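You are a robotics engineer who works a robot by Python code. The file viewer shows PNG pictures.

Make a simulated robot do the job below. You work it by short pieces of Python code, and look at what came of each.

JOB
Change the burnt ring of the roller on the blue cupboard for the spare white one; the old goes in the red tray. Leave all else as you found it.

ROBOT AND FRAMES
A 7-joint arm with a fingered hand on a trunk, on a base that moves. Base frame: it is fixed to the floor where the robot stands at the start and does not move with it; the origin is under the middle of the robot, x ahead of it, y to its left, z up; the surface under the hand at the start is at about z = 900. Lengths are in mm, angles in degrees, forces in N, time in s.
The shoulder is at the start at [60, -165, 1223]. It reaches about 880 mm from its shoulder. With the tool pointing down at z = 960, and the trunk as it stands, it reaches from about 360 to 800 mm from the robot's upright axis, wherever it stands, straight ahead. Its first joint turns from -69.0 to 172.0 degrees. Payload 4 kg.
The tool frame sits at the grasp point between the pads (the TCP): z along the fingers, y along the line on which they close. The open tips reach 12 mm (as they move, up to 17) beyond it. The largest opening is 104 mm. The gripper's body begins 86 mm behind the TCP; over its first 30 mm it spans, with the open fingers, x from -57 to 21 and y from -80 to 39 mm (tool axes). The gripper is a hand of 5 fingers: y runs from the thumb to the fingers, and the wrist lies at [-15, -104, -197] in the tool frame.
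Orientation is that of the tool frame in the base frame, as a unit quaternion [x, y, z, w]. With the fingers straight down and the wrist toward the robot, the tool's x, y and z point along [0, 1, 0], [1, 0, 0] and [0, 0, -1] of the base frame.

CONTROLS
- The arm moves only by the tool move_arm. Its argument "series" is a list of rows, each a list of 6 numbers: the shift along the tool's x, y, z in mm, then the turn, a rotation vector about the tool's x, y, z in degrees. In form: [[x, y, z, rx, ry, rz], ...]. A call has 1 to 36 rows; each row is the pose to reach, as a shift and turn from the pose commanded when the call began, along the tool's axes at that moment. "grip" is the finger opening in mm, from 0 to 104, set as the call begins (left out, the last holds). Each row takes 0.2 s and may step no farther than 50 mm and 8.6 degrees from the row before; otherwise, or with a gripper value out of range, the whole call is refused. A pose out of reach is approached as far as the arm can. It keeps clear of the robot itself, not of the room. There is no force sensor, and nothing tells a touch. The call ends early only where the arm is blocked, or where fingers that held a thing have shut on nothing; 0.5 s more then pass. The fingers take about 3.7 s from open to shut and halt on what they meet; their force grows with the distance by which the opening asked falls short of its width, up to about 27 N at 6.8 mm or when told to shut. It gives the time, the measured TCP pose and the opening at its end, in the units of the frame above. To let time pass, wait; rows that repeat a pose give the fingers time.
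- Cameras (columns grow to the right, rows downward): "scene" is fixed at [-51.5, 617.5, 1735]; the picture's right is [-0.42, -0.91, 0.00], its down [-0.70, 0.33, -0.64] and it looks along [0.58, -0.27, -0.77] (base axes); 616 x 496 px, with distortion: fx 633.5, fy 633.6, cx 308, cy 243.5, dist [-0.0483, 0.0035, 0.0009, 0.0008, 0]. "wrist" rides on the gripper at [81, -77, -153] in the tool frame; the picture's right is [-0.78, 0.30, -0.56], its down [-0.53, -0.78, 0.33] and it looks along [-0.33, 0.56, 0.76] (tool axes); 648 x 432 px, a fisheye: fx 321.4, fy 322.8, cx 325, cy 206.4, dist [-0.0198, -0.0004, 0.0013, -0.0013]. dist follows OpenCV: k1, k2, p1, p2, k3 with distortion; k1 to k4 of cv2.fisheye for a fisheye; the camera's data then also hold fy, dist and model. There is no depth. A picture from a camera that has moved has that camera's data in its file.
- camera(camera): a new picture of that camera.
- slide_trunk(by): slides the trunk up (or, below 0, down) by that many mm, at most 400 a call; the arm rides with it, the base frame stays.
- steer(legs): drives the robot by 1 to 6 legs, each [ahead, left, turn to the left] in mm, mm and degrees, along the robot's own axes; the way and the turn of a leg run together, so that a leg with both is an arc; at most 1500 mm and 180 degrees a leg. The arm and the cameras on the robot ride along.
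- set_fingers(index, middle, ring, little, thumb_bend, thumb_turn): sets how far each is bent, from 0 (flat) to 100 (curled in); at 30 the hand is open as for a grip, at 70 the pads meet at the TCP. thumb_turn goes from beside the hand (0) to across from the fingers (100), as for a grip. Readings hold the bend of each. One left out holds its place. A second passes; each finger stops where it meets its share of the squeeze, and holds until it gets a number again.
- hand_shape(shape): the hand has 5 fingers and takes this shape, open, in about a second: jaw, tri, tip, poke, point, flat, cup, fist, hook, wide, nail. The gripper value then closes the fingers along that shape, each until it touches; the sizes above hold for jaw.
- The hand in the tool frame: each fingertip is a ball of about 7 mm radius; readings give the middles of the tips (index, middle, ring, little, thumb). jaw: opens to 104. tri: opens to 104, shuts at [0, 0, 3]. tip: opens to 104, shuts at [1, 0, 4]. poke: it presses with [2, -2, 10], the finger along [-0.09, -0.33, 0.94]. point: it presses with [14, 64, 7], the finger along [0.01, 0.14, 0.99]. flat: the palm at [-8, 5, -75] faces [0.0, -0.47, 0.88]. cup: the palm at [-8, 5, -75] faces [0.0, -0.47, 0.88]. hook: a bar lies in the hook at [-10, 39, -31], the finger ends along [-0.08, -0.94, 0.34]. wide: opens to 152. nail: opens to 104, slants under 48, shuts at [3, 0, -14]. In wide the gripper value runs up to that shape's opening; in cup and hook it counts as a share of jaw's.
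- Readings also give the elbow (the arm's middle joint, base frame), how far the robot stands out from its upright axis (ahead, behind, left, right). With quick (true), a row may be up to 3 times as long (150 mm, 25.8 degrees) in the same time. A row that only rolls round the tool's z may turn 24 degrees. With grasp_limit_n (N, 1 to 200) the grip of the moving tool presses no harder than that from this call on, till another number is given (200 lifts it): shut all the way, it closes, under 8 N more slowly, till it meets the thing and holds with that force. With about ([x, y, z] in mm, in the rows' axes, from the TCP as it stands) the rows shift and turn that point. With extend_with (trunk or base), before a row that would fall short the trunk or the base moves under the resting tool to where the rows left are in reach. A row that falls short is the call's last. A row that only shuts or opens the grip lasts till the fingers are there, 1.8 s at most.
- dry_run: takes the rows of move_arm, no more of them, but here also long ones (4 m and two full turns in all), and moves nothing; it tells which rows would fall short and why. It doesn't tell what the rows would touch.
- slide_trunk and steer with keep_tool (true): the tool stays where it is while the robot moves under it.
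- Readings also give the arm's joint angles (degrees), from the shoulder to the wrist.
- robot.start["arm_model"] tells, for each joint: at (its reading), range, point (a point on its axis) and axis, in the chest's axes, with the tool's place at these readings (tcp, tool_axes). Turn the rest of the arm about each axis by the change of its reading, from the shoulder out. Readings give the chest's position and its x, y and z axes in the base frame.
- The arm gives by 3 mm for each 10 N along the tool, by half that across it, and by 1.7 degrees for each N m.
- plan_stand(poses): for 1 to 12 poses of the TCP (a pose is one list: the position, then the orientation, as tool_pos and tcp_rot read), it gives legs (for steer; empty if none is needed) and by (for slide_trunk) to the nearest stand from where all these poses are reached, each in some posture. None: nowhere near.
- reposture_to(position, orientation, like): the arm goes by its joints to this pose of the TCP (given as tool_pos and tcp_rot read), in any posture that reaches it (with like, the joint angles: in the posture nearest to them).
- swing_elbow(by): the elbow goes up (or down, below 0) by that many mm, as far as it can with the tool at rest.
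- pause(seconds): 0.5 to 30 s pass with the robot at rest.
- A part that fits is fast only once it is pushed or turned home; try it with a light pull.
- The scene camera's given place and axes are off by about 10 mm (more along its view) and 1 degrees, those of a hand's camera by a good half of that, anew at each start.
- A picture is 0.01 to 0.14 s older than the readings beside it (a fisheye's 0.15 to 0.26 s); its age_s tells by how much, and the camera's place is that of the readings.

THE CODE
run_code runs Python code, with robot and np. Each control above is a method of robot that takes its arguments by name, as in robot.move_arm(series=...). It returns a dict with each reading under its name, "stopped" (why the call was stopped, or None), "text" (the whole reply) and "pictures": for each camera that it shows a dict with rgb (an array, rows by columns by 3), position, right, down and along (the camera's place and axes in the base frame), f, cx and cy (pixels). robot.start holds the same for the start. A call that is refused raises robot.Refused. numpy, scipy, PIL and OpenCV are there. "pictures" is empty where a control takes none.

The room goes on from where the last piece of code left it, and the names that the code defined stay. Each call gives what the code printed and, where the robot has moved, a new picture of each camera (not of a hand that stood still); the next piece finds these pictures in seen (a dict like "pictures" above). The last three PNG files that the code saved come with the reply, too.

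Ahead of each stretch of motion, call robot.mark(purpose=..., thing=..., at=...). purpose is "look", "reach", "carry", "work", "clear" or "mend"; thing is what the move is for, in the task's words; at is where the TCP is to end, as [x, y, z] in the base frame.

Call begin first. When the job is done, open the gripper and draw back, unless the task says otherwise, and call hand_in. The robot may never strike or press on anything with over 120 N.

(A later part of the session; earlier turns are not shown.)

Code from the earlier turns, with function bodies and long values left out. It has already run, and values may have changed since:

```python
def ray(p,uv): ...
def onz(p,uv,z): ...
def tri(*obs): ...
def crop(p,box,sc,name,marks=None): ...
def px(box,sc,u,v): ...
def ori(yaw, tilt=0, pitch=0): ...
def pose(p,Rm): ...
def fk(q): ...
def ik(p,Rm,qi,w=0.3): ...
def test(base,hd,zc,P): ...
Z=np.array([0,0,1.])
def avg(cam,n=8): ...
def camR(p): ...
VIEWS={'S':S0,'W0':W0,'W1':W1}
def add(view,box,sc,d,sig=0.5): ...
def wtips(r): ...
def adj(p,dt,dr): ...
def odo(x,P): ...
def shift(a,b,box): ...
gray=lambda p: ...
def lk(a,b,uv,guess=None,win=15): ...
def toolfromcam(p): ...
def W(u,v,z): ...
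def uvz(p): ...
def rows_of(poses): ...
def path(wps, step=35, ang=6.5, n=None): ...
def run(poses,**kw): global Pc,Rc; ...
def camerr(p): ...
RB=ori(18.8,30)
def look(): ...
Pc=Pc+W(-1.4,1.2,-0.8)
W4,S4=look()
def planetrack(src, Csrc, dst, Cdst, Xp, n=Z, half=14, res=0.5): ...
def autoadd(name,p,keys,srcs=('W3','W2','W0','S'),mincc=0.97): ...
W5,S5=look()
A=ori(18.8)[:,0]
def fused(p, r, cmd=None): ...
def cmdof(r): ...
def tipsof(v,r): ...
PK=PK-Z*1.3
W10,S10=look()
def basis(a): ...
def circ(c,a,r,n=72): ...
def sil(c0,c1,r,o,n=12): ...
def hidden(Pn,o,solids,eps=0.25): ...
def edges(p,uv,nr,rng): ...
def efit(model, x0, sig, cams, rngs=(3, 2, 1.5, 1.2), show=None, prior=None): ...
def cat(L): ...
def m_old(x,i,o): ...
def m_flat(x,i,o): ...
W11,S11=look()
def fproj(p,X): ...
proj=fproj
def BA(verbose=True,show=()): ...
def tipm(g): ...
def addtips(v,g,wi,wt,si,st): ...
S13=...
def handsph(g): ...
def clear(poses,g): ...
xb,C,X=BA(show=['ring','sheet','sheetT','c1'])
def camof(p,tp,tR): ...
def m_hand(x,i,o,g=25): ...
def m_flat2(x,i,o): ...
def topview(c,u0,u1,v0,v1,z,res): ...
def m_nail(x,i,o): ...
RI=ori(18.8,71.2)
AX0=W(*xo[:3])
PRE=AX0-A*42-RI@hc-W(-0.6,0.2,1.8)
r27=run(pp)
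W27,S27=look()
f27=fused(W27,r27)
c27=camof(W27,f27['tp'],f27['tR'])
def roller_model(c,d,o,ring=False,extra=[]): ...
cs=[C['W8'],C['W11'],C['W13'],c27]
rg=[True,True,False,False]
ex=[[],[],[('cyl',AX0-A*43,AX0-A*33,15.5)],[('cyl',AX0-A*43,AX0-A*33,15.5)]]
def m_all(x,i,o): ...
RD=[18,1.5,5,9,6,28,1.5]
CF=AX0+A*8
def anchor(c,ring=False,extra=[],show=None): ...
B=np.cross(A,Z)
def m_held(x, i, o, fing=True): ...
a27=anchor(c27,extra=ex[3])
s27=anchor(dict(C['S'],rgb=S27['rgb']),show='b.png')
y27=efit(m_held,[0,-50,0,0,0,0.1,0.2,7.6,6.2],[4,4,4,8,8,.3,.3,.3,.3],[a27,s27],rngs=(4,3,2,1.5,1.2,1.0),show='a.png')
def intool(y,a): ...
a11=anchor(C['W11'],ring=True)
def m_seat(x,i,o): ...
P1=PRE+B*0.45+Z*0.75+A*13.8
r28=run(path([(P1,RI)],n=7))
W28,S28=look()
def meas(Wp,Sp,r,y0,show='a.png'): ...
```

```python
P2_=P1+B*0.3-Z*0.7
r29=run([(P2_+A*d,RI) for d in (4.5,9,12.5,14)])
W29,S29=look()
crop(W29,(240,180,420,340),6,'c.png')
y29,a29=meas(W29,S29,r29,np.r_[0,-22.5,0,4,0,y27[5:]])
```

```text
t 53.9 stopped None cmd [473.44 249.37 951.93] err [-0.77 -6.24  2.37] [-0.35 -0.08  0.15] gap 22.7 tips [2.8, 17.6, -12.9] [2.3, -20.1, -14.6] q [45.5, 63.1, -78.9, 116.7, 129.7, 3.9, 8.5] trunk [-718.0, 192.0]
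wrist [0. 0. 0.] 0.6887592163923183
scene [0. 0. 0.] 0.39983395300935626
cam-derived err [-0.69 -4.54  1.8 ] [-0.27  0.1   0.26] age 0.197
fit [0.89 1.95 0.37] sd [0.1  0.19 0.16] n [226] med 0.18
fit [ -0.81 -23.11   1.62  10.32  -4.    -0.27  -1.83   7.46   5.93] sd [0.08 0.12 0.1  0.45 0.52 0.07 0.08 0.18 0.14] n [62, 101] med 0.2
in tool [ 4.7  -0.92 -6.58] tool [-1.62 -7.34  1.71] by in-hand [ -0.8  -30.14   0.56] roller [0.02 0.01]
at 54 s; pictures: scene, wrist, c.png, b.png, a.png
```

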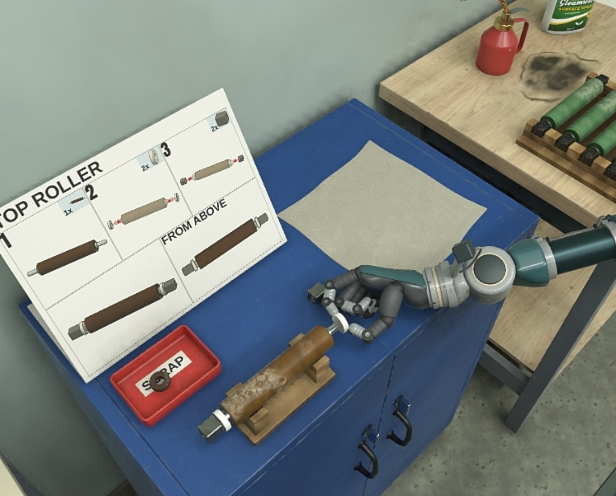

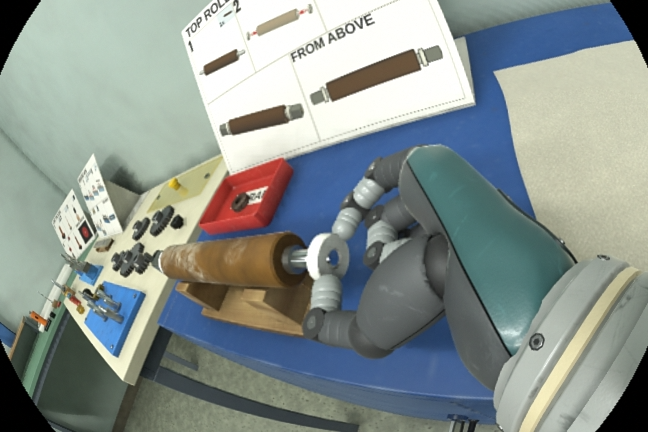

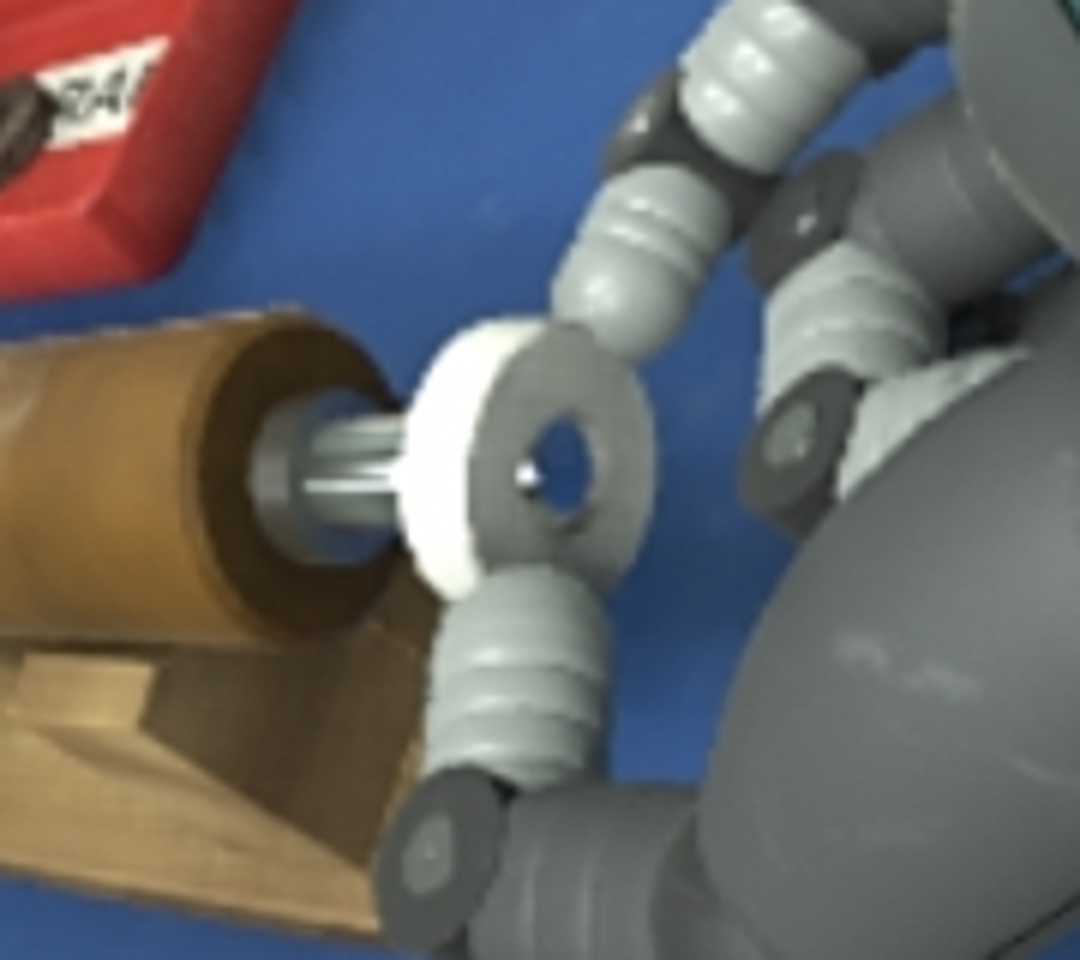

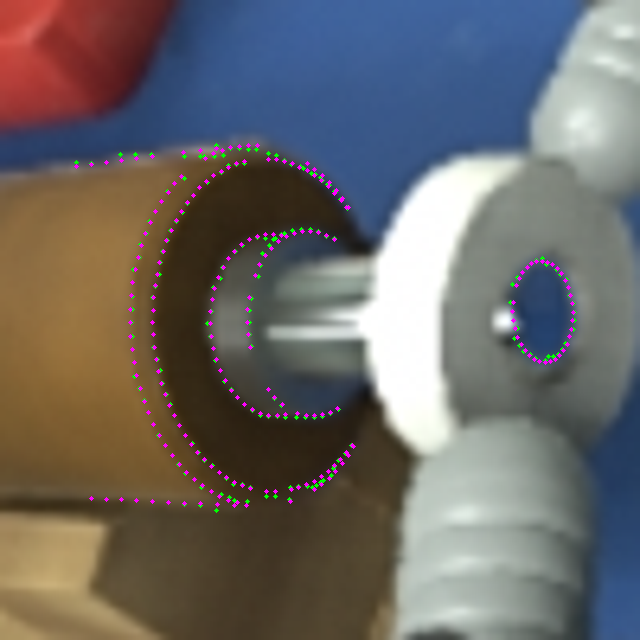

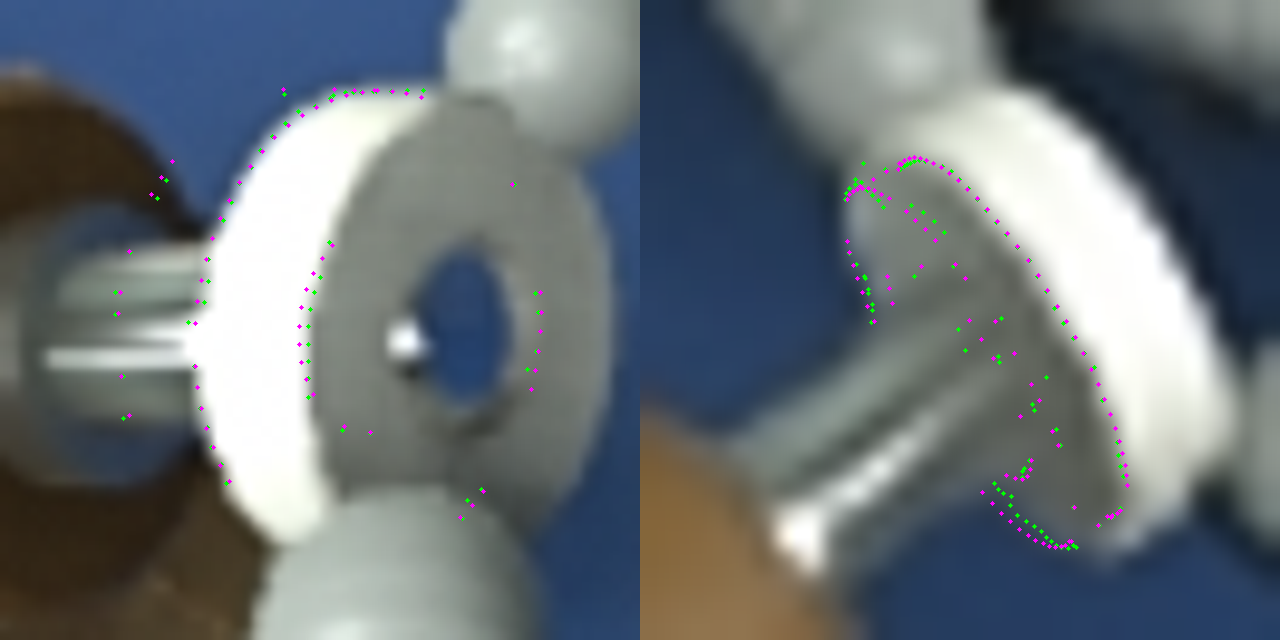

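```python
y29,a29=meas(seen['wrist'],seen['scene'],r29,np.r_[-0.5,-28,0,10,-3,y27[5:]])
crop(S29,(305,280,385,350),14,'c.png')
print(shift(W29,seen['wrist'],(200,230,300,290)))
```

```text
fit [0.82 1.87 0.41] sd [0.12 0.24 0.19] n [219] med 0.19
fit [ -0.72 -28.35  -0.41   7.82   1.73  -0.02  -0.15   8.44   6.15] sd [0.06 0.11 0.08 0.29 0.26 0.05 0.07 0.15 0.1 ] n [112, 101] med 0.13
in tool [  1.1   -0.86 -10.98] tool [-1.55 -7.25  1.67] by in-hand [ -0.73 -30.05   0.52] roller [-0.01  0.  ]
(array([-0., -0.], dtype=float32), 1.0)
at 54 s; pictures: b.png, a.png, c.png
```

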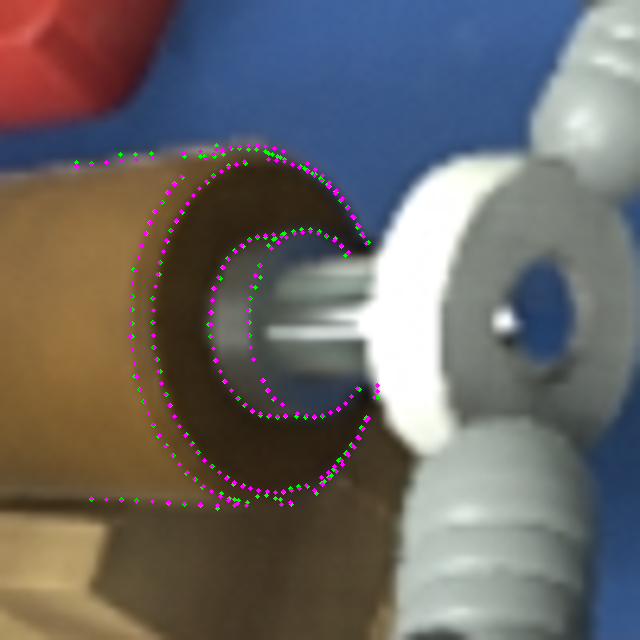

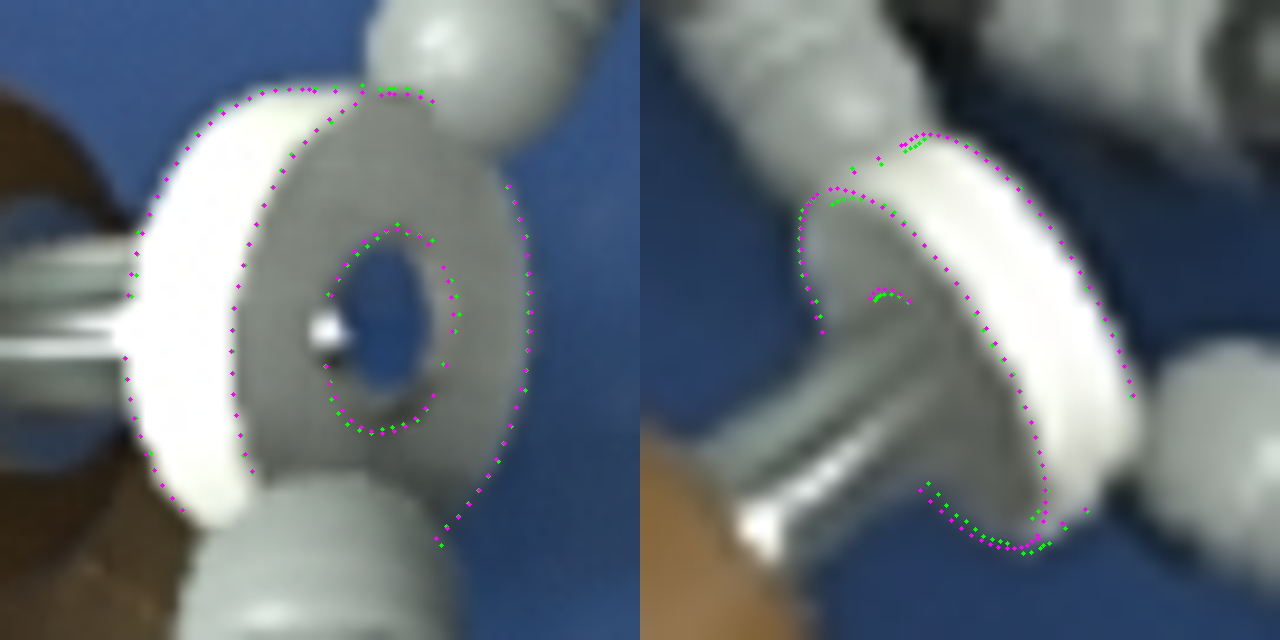

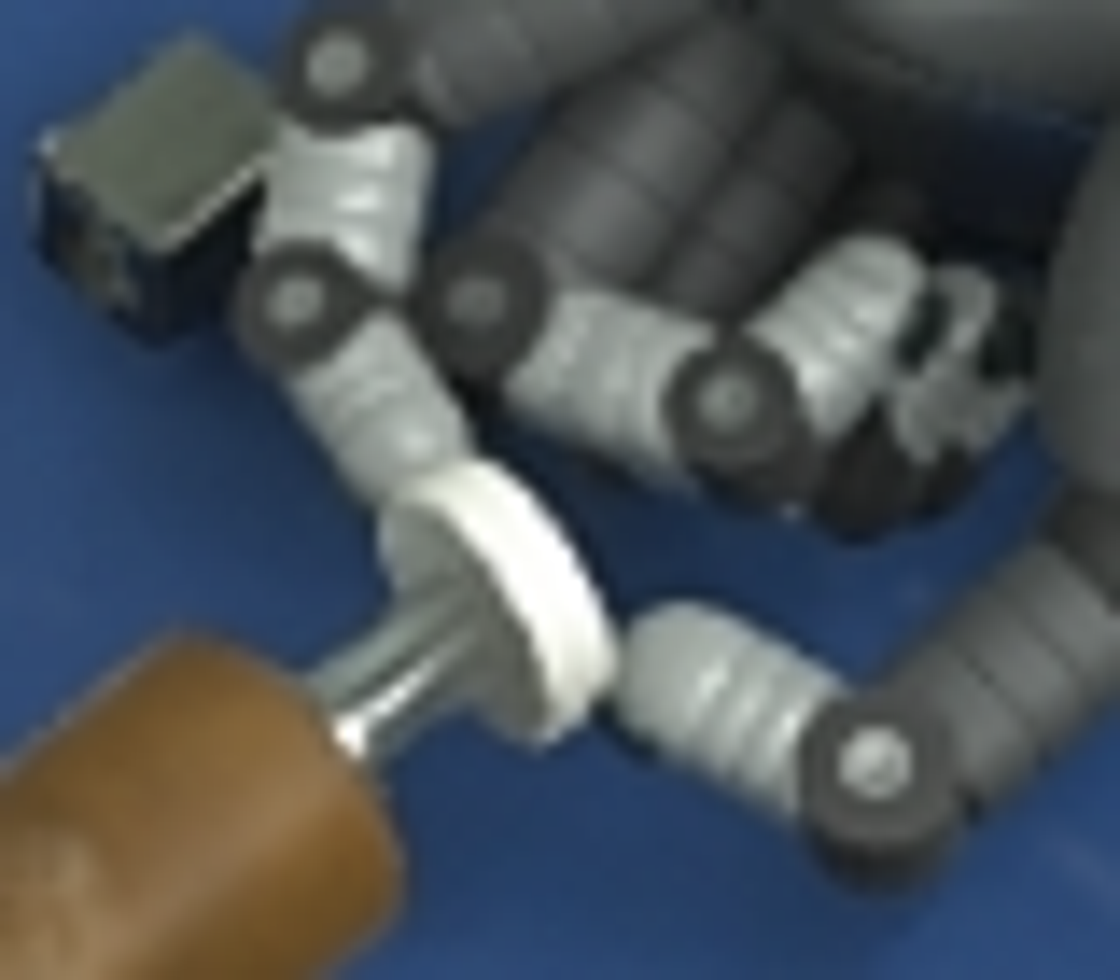

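```python
hm=np.array([2.4,-0.3,-7.2]);piv=Pc+RI@hm-A*5.5
def at(d,yaw,tilt=71.2,db=0,dz=0):
    Rm=ori(yaw,tilt);return (piv+A*d+B*db+Z*dz-Rm@hm,Rm)
r30=run([at(2,19.3),at(0.7,21),at(0.7,23),at(0.7,25),at(1,26.2),at(2,26.3),at(3.5,26.3),at(4.5,26.3)])
W30,S30=look()
d=(np.array(r30['tool_pos'])-Pc)@A
y30,a30=meas(W30,S30,r30,np.r_[0,-23.8+d+0.5,0,1,0,y27[5:]])
crop(S30,(305,280,385,350),14,'c.png')
```

```text
t 55.8 stopped None cmd [472.66 248.35 951.93] err [-1.61 -0.8   1.47] [-0.27 -0.11  0.09] gap 21.5 tips [2.6, 17.1, -13.1] [2.2, -21.4, -14.0] q [36.3, 60.1, -64.6, 112.0, 128.3, -11.1, 5.9] trunk [-718.0, 192.0]
wrist [0. 0. 0.] 5.498178155006859
scene [0. 0. 0.] 0.40043726434855464
cam-derived err [-0.82  0.63  1.61] [-0.19  0.05  0.06] age 0.206
fit [-0.07  1.62  0.01] sd [0.08 0.2  0.17] n [213] med 0.17
fit [ -0.03 -23.73   0.14   1.73  -0.65  -0.1   -0.34   8.63   6.32] sd [0.06 0.1  0.08 0.31 0.26 0.05 0.07 0.15 0.11] n [98, 106] med 0.13
in tool [  1.8   -1.18 -11.04] tool [-1.14 -1.71  1.54] by in-hand [  0.52 -25.55   0.39] roller [-0.    0.02]
at 56 s; pictures: scene, wrist, b.png, a.png, c.png
```

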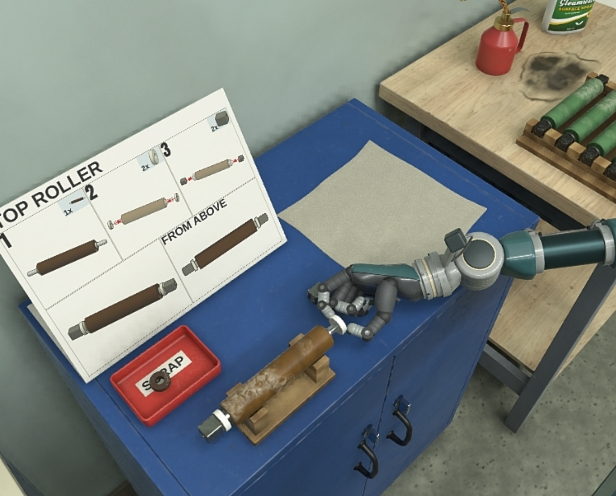

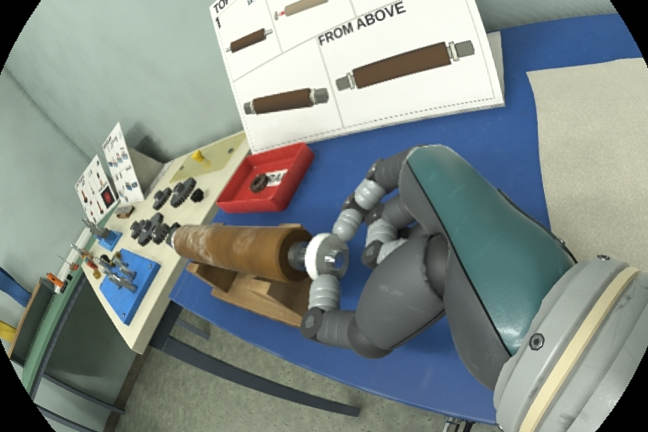

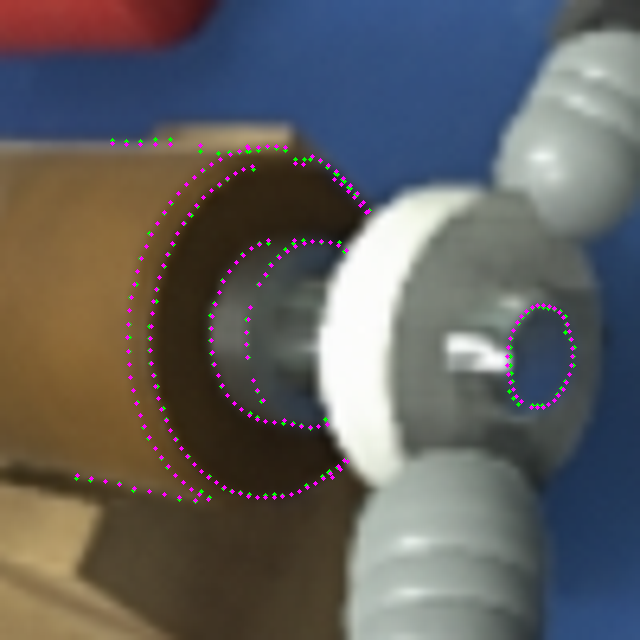

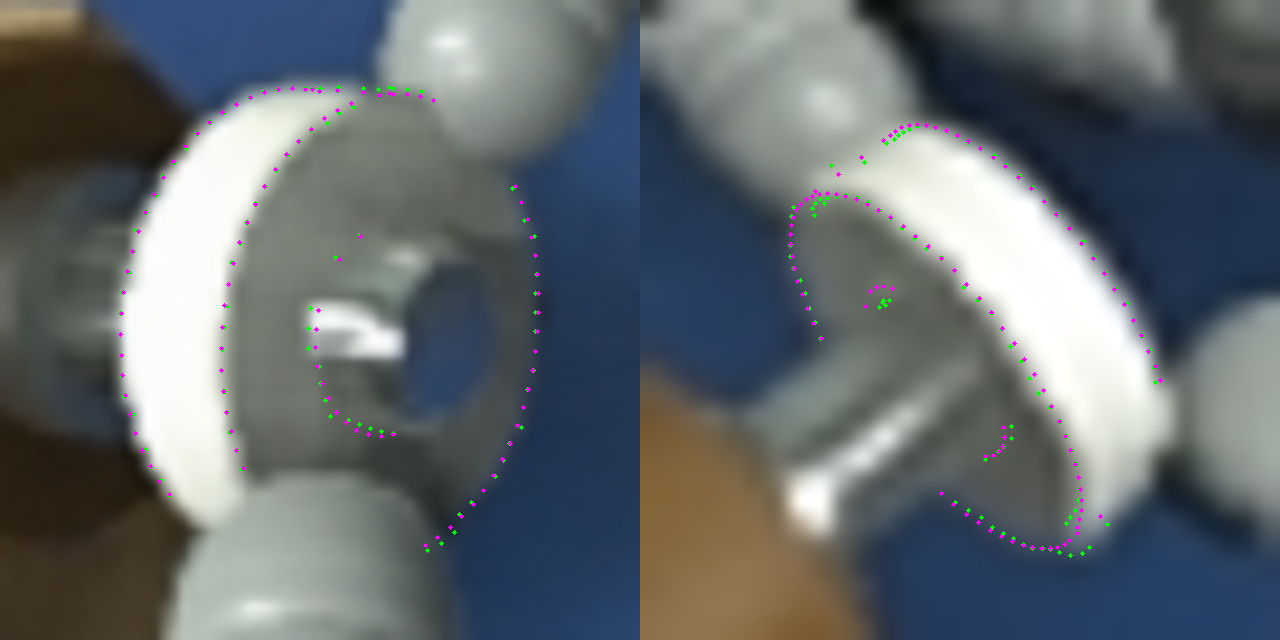

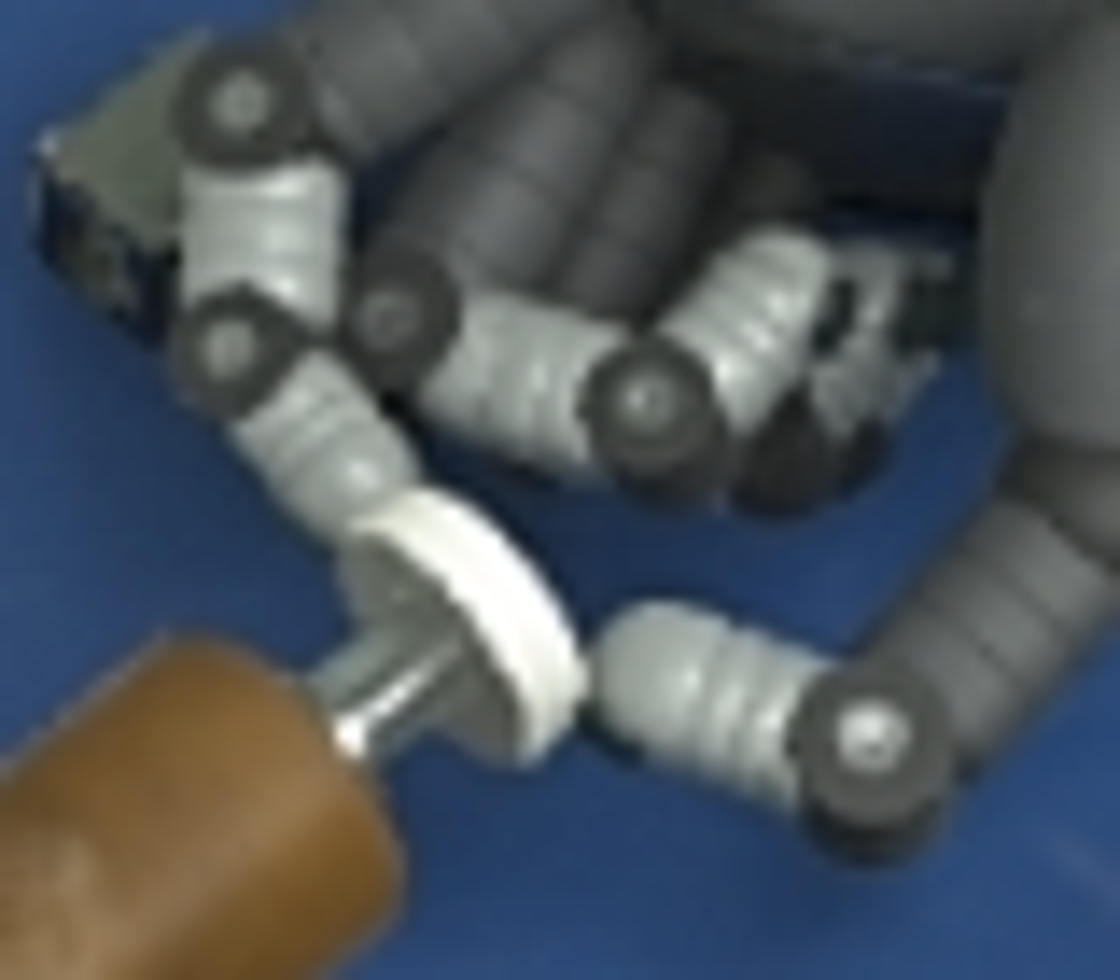

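```python
J=[]
for n,a,b in (('DIP',(788,437),(648,402)),('PIP',(800,222),(392,320))):
    Xd,e=tri((a30,px((240,180),6,*a)),(s27,px((305,280),14,*b)));t=a30['tR'].T@(Xd-a30['tp']);print(n,t,e)
    q=Xd-a30['tR'][:,0]*7.5-CF;J.append(np.array([q@B,q@A,q[2]]));print(J[-1])
for adv in (12,14,15.7,17):
    S_=np.array([J[0]+t*(J[1]-J[0]) for t in np.linspace(0,1,20)])+[0,adv,0]
    rad=np.hypot(S_[:,0],S_[:,2]);ax=-28-S_[:,1]
    print(adv,np.hypot(np.maximum(rad-4.5,0),ax).min())
```

```text
DIP [ -3.16  -0.45 -37.45] [0.5, 0.5]
[  4.35 -52.42  -3.12]
PIP [ -4.27  26.57 -29.54] [0.9, 0.9]
[ 30.26 -41.94  -6.73]
12 11.754294430593703
14 9.91921110138864
15.7 8.342421882609214
17 7.174711925605597
at 56 s; pictures: none, as the robot has not moved
```

```python
r31=run([at(4.5+d,27.2) for d in (2.5,6,9.5,12.5,15,16.8,17.9)])
W31,S31=look()
y31,a31=meas(W31,S31,r31,np.r_[0,-8.3,0,0,0,y27[5:]])
crop(S31,(300,280,380,360),14,'c.png')
crop(W31,(240,180,420,340),6,'b.png')
```

```text
t 57.6 stopped None cmd [472.32 266.24 951.93] err [-0.87 -3.57  2.27] [ 0.01 -0.02  0.05] gap 21.9 tips [2.8, 17.7, -12.7] [1.7, -20.8, -14.7] q [40.0, 58.4, -68.7, 111.8, 125.7, -9.6, 8.9] trunk [-718.0, 192.0]
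wrist [0. 0. 0.] 0.7796305822283188
scene [0. 0. 0.] 0.4001972489875716
cam-derived err [-0.19 -2.1   0.77] [-0.16  0.12  0.03] age 0.199
fit [0.55 0.07 0.22] sd [0.09 0.2  0.17] n [142] med 0.17
fit [-0.04 -7.58  0.02 -0.86  2.58 -0.02 -0.08  8.33  6.23] sd [0.06 0.17 0.11 0.36 0.35 0.07 0.1  0.17 0.11] n [82, 94] med 0.17
in tool [  1.75  -1.4  -11.57] tool [-1.09 -2.9   1.3 ] by in-hand [ 0.69 -8.84  0.14] roller [-0.01  0.03]
at 58 s; pictures: scene, wrist, a.png, c.png, b.png
```

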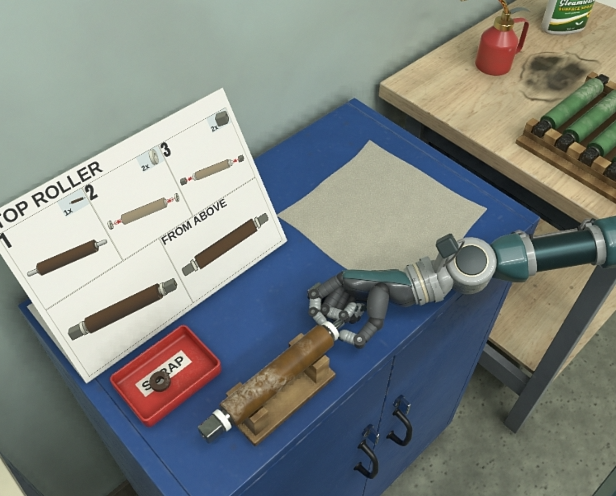

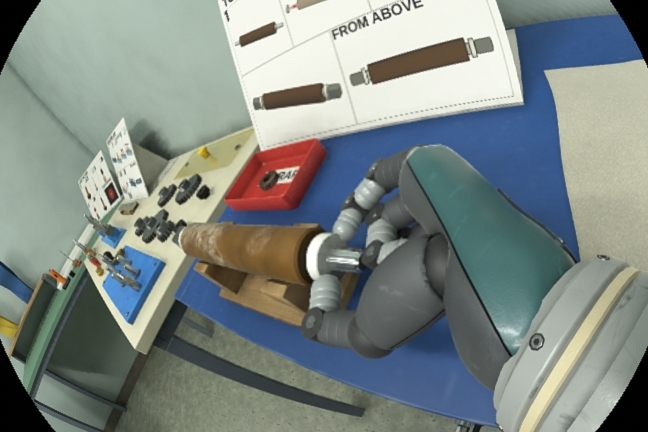

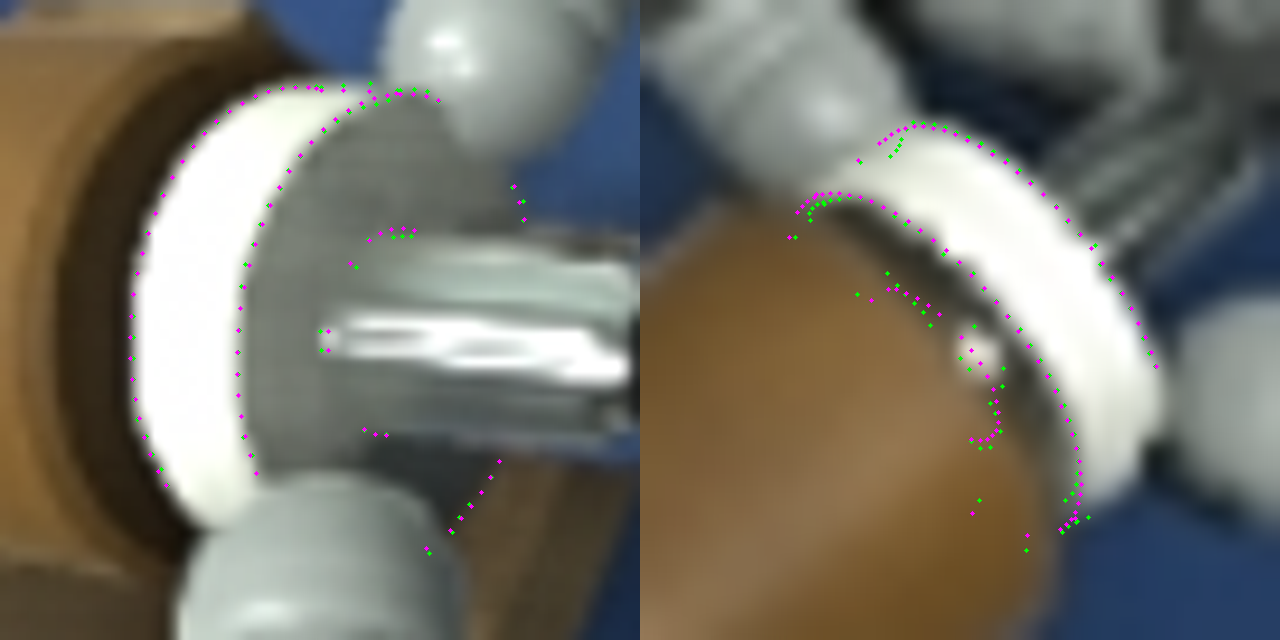

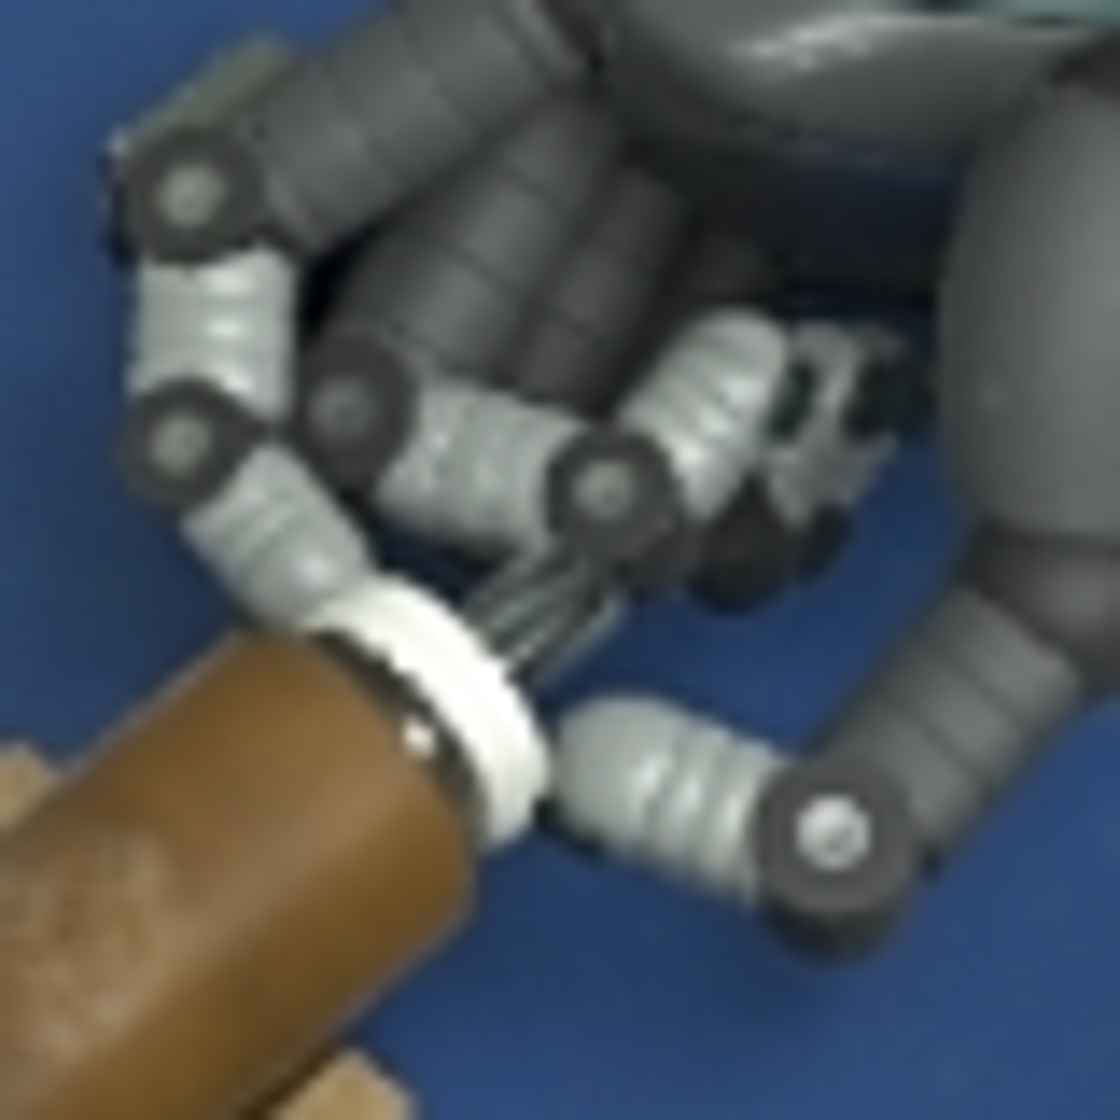

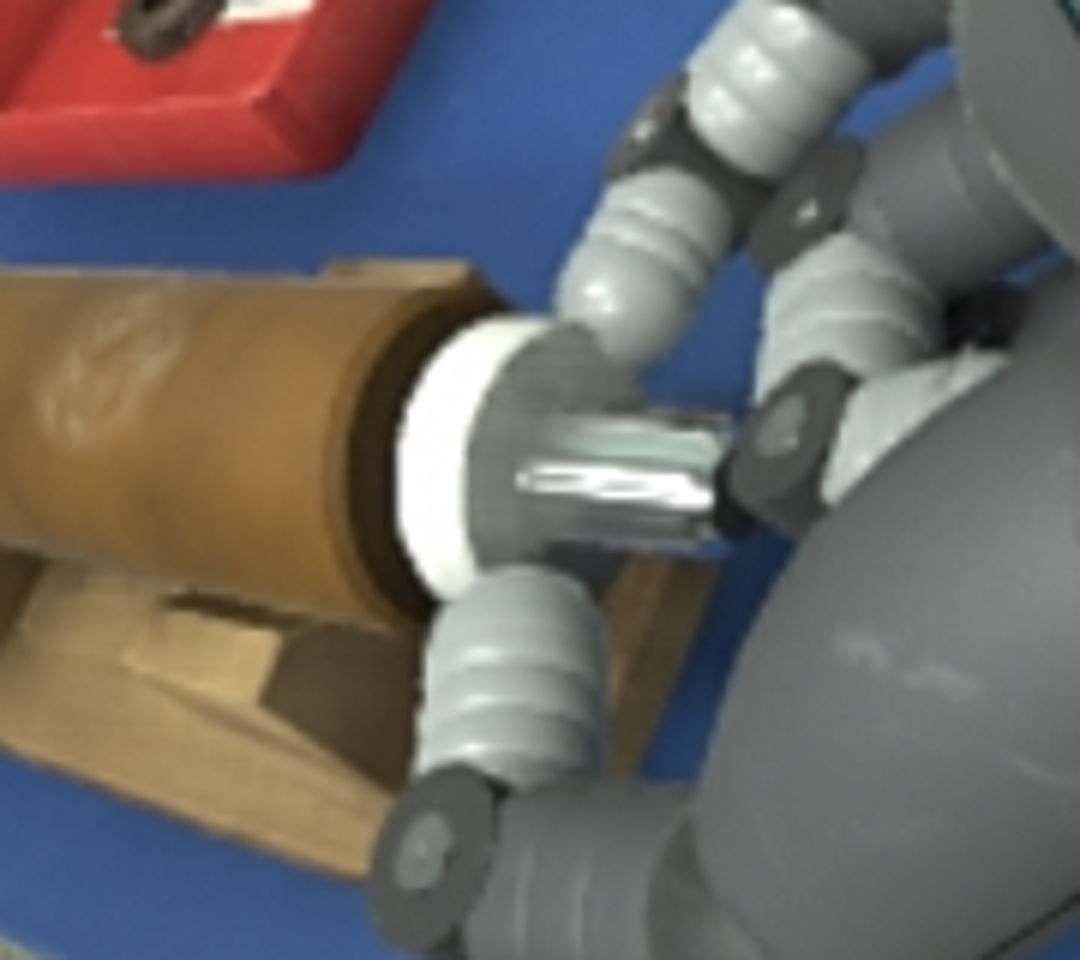

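```python
robot.mark(purpose='clear',thing='spare white ring on the axle',at=at(-12,27.2)[0].tolist())
r32=run([at(4.5+16.9,27.2)]*3,grip=42)
print(r32['finger_gap'])
assert r32['finger_gap']>36
HB=PK+W(0,-8,42)
robot.mark(purpose='reach',thing='end block',at=PK.tolist())
pp=path([at(-12,27.2),(W(505,200,968),ori(22,50)),(HB,RB)],step=22)
r33=run(pp)
r=robot.hand_shape(shape='tip')
W33,S33=look()
crop(S33,(290,260,380,350),11,'c.png')
print('block',shift(S13,S33,(305,280,330,305)))
```

```text
t 59.5 stopped None cmd [472.33 265.24 951.93] err [-0.72  0.22  3.57] [ 0.01 -0.02  0.05] gap 42.4 tips [2.3, 28.3, -13.8] [1.1, -28.7, -15.2] q [40.0, 58.3, -68.6, 111.8, 125.7, -9.7, 9.0] trunk [-718.0, 192.0]
42.4
t 62.0 stopped None cmd [555. 192. 954.] err [-2.56 -1.07  3.2 ] [0.29 0.12 0.17] gap 42.3 tips [2.3, 28.3, -13.8] [1.1, -28.7, -15.2] q [71.8, 57.2, -85.5, 112.1, 54.6, -41.7, 75.3] trunk [-718.0, 192.0]
wrist [0.05 0.   0.  ] 7.6344003629401005
scene [0. 0. 0.] 0.3998383169250105
cam-derived err [-1.82  0.02  2.55] [-0.06 -0.08  0.04] age 0.2
block (array([-0.18,  0.5 ], dtype=float32), 0.813)
at 63 s; pictures: scene, wrist, c.png
```

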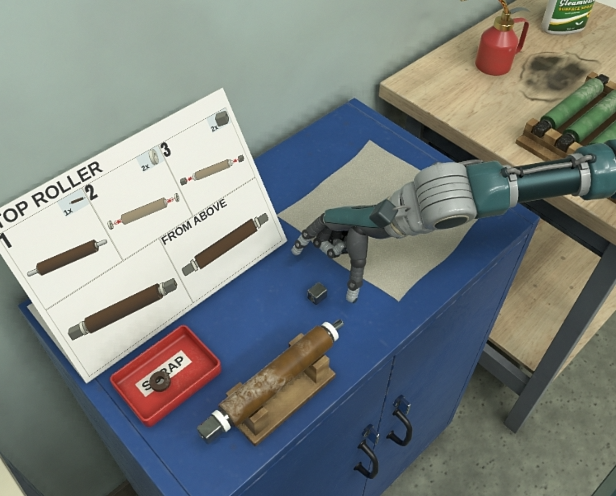

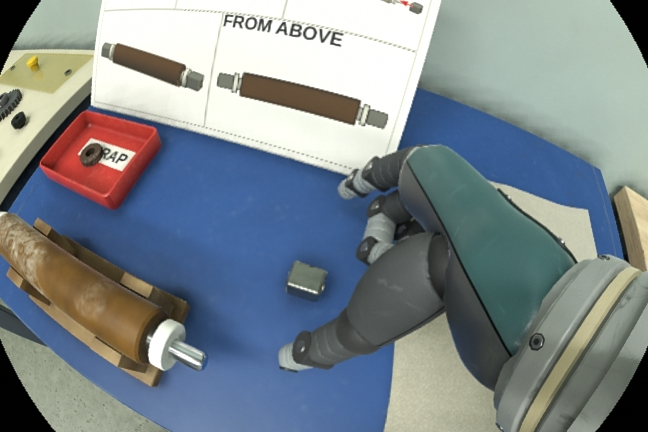

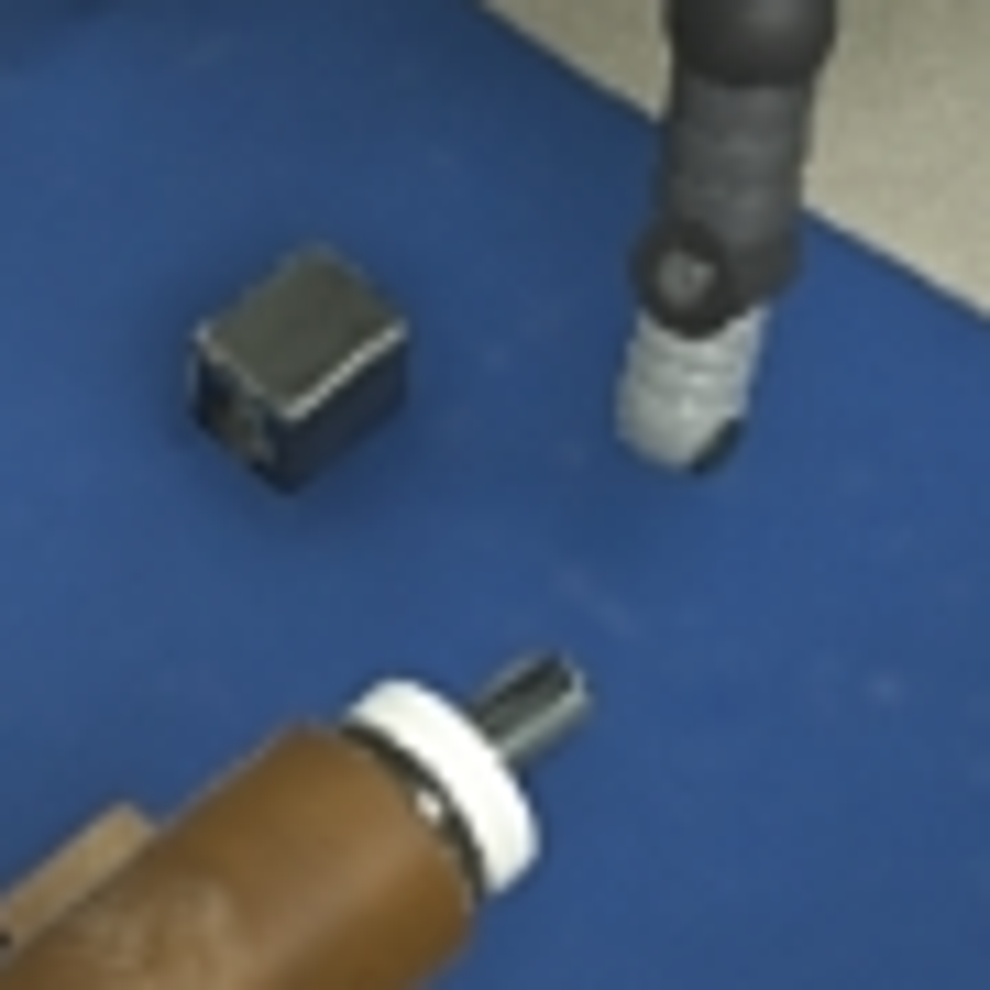

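```python
print('roller left',shift(S4,S33,(195,405,235,445)),'mid',shift(S4,S33,(245,378,280,395)),'cradle',shift(S4,S33,(240,420,290,450)),shift(S4,S33,(305,360,340,390)))
f33=fused(W33,r);c33=camof(W33,f33['tp'],f33['tR'])
a33=anchor(c33,ring=True,show='a.png');s33=anchor(dict(s27,rgb=S33['rgb']),ring=True,show='b.png')
y33=efit(m_seat,[0,-8,0,0,0,0,0,8,6.2],[4,4,4,8,8,.3,.3,.3,.3],[a33,s33],rngs=(3,2,1.5,1.2,1.0),show='c.png')
```

```text
roller left (array([-0.92,  0.74], dtype=float32), 0.997) mid (array([-0.89,  0.78], dtype=float32), 0.997) cradle (array([0., 0.], dtype=float32), 0.999) (array([ 0.05, -0.03], dtype=float32), 0.999)
fit [-0.71  1.15  0.34] sd [0.03 0.08 0.18] n [178] med 0.13
fit [-1.58 -2.09  0.28] sd [0.32 0.31 0.68] n [91] med 0.34
fit [-0.09 -5.81 -5.18 -0.13  0.93  0.41  0.16  7.47  6.2 ] sd [0.06 0.14 0.2  0.23 0.23 0.07 0.15 0.17 0.3 ] n [105, 37] med 0.19
at 63 s; pictures: a.png, b.png, c.png
```

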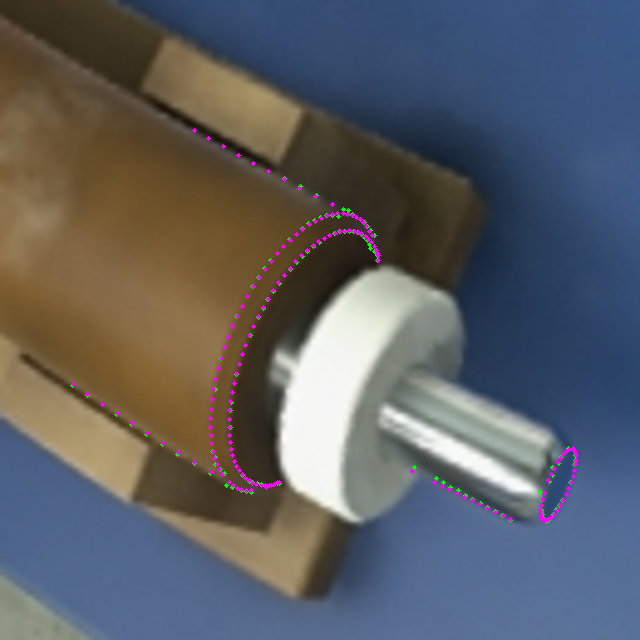

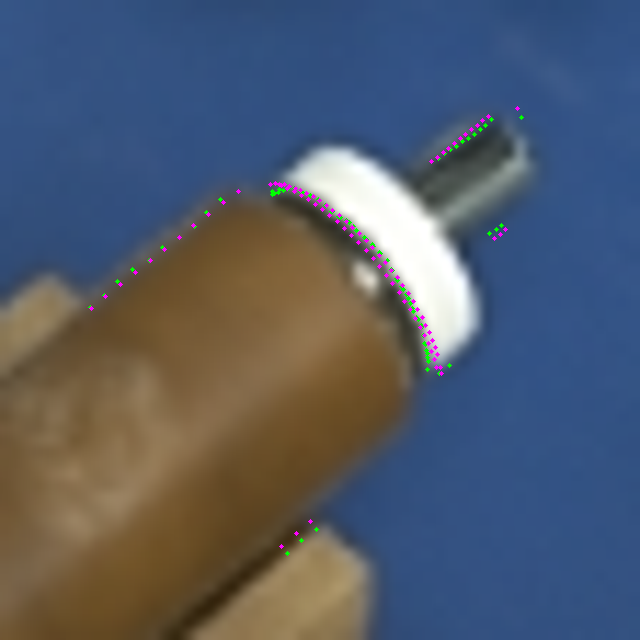

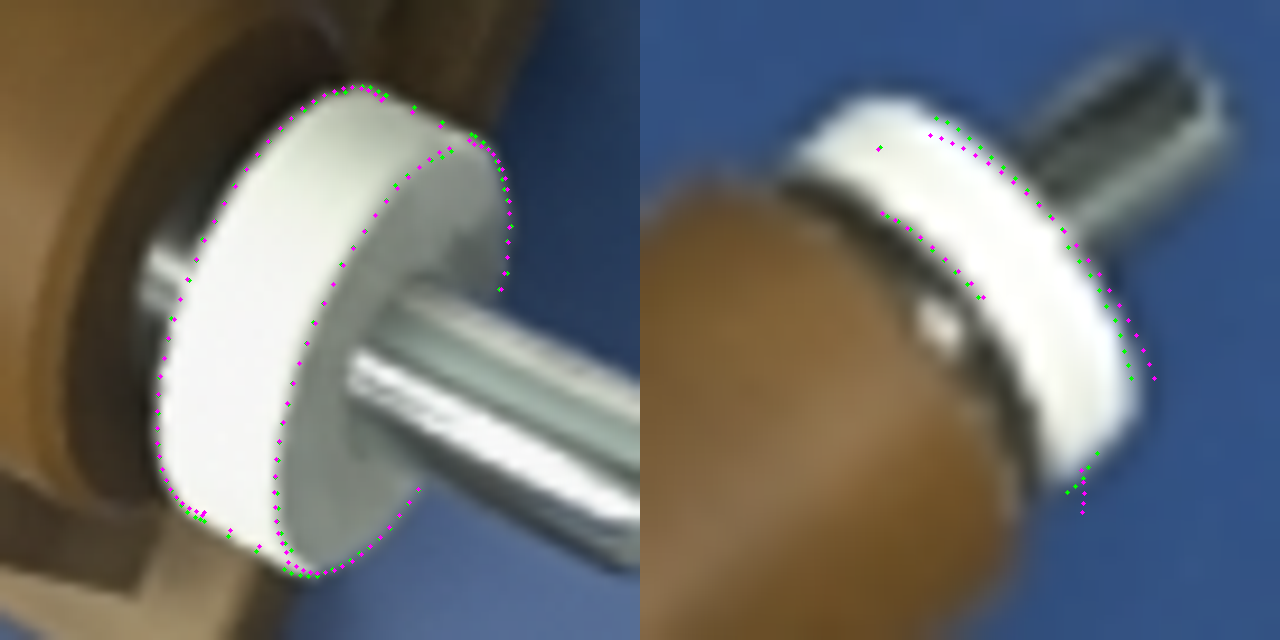

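```python
dpx=proj(s27,W(468,470,965)+A)-proj(s27,W(468,470,965));sh=float(dpx[0]@[-0.92,0.74]/(dpx[0]@dpx[0]));print(sh)
CF0=CF.copy();CF=CF0+A*sh
a33=anchor(c33,ring=True)
y33=efit(m_seat,[0,-8,0,0,0,0,0,8,6.2],[4,4,4,8,8,.3,.3,.3,.3],[a33,dict(s27,rgb=S33['rgb'])],rngs=(2,1.5,1.2,1.0))
print('tool now',uvz(a33['tp']-Pc))
CF=CF0;a10=anchor(camof(W10,VIEWS['W10']['tp'],VIEWS['W10']['tR']),ring=True);CF=CF0+A*sh
print('tool at release',uvz(a10['tp']-PK))
PK2=PK+W(0.6,0.3,-0.5)
r34=run(path([(PK2+Z*10,RB),(PK2,RB)],n=9),grip=34)
W34,S34=look()
f=fused(W34,r34);a34=anchor(camof(W34,f['tp'],f['tR']),ring=True);print('vs release',uvz(a34['tp']-a10['tp']))
print('block in wrist',shift(W10,W34,(297,238,350,290)),'vs first grasp',shift(W5,W34,(305,246,348,278)))
crop(W34,(240,190,400,330),7,'a.png');crop(S34,(290,240,380,330),11,'c.png')
```

```text
1.423148416739204
fit [-0.69 -0.26  0.31] sd [0.03 0.08 0.17] n [178] med 0.14
fit [ 0.   -7.73 -0.94 -0.22  1.06  0.12  0.16  7.83  6.2 ] sd [0.05 0.1  0.12 0.21 0.21 0.06 0.08 0.13 0.3 ] n [105, 85] med 0.12
tool now [-1.69 -0.04  2.62]
fit [ 0.94 -0.63 -0.21] sd [0.02 0.05 0.09] n [177] med 0.14
tool at release [-0.98  1.02  1.33]
t 67.4 stopped None cmd [555.6 200.3 911.5] err [-0.61  1.06  2.1 ] [-0.12 -0.09 -0.03] gap 35.3 tips [0.0, 24.3, 4.5] [-0.1, -24.8, 2.9] q [66.3, 54.5, -85.7, 109.2, 47.3, -38.8, 78.1] trunk [-718.0, 192.0]
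wrist [0. 0. 0.] 4.057383949664685
scene [0. 0. 0.] 0.3998972297863427
cam-derived err [0.39 1.07 1.1 ] [ 0.01 -0.01 -0.02] age 0.211
fit [ 0.93  0.45 -2.14] sd [0.02 0.06 0.11] n [172] med 0.13
vs release [ 0.54 -0.11  1.92]
block in wrist (array([-0.73,  2.13], dtype=float32), 0.963) vs first grasp (array([-1.42,  1.88], dtype=float32), 0.955)
at 67 s; pictures: scene, wrist, a.png, c.png
```

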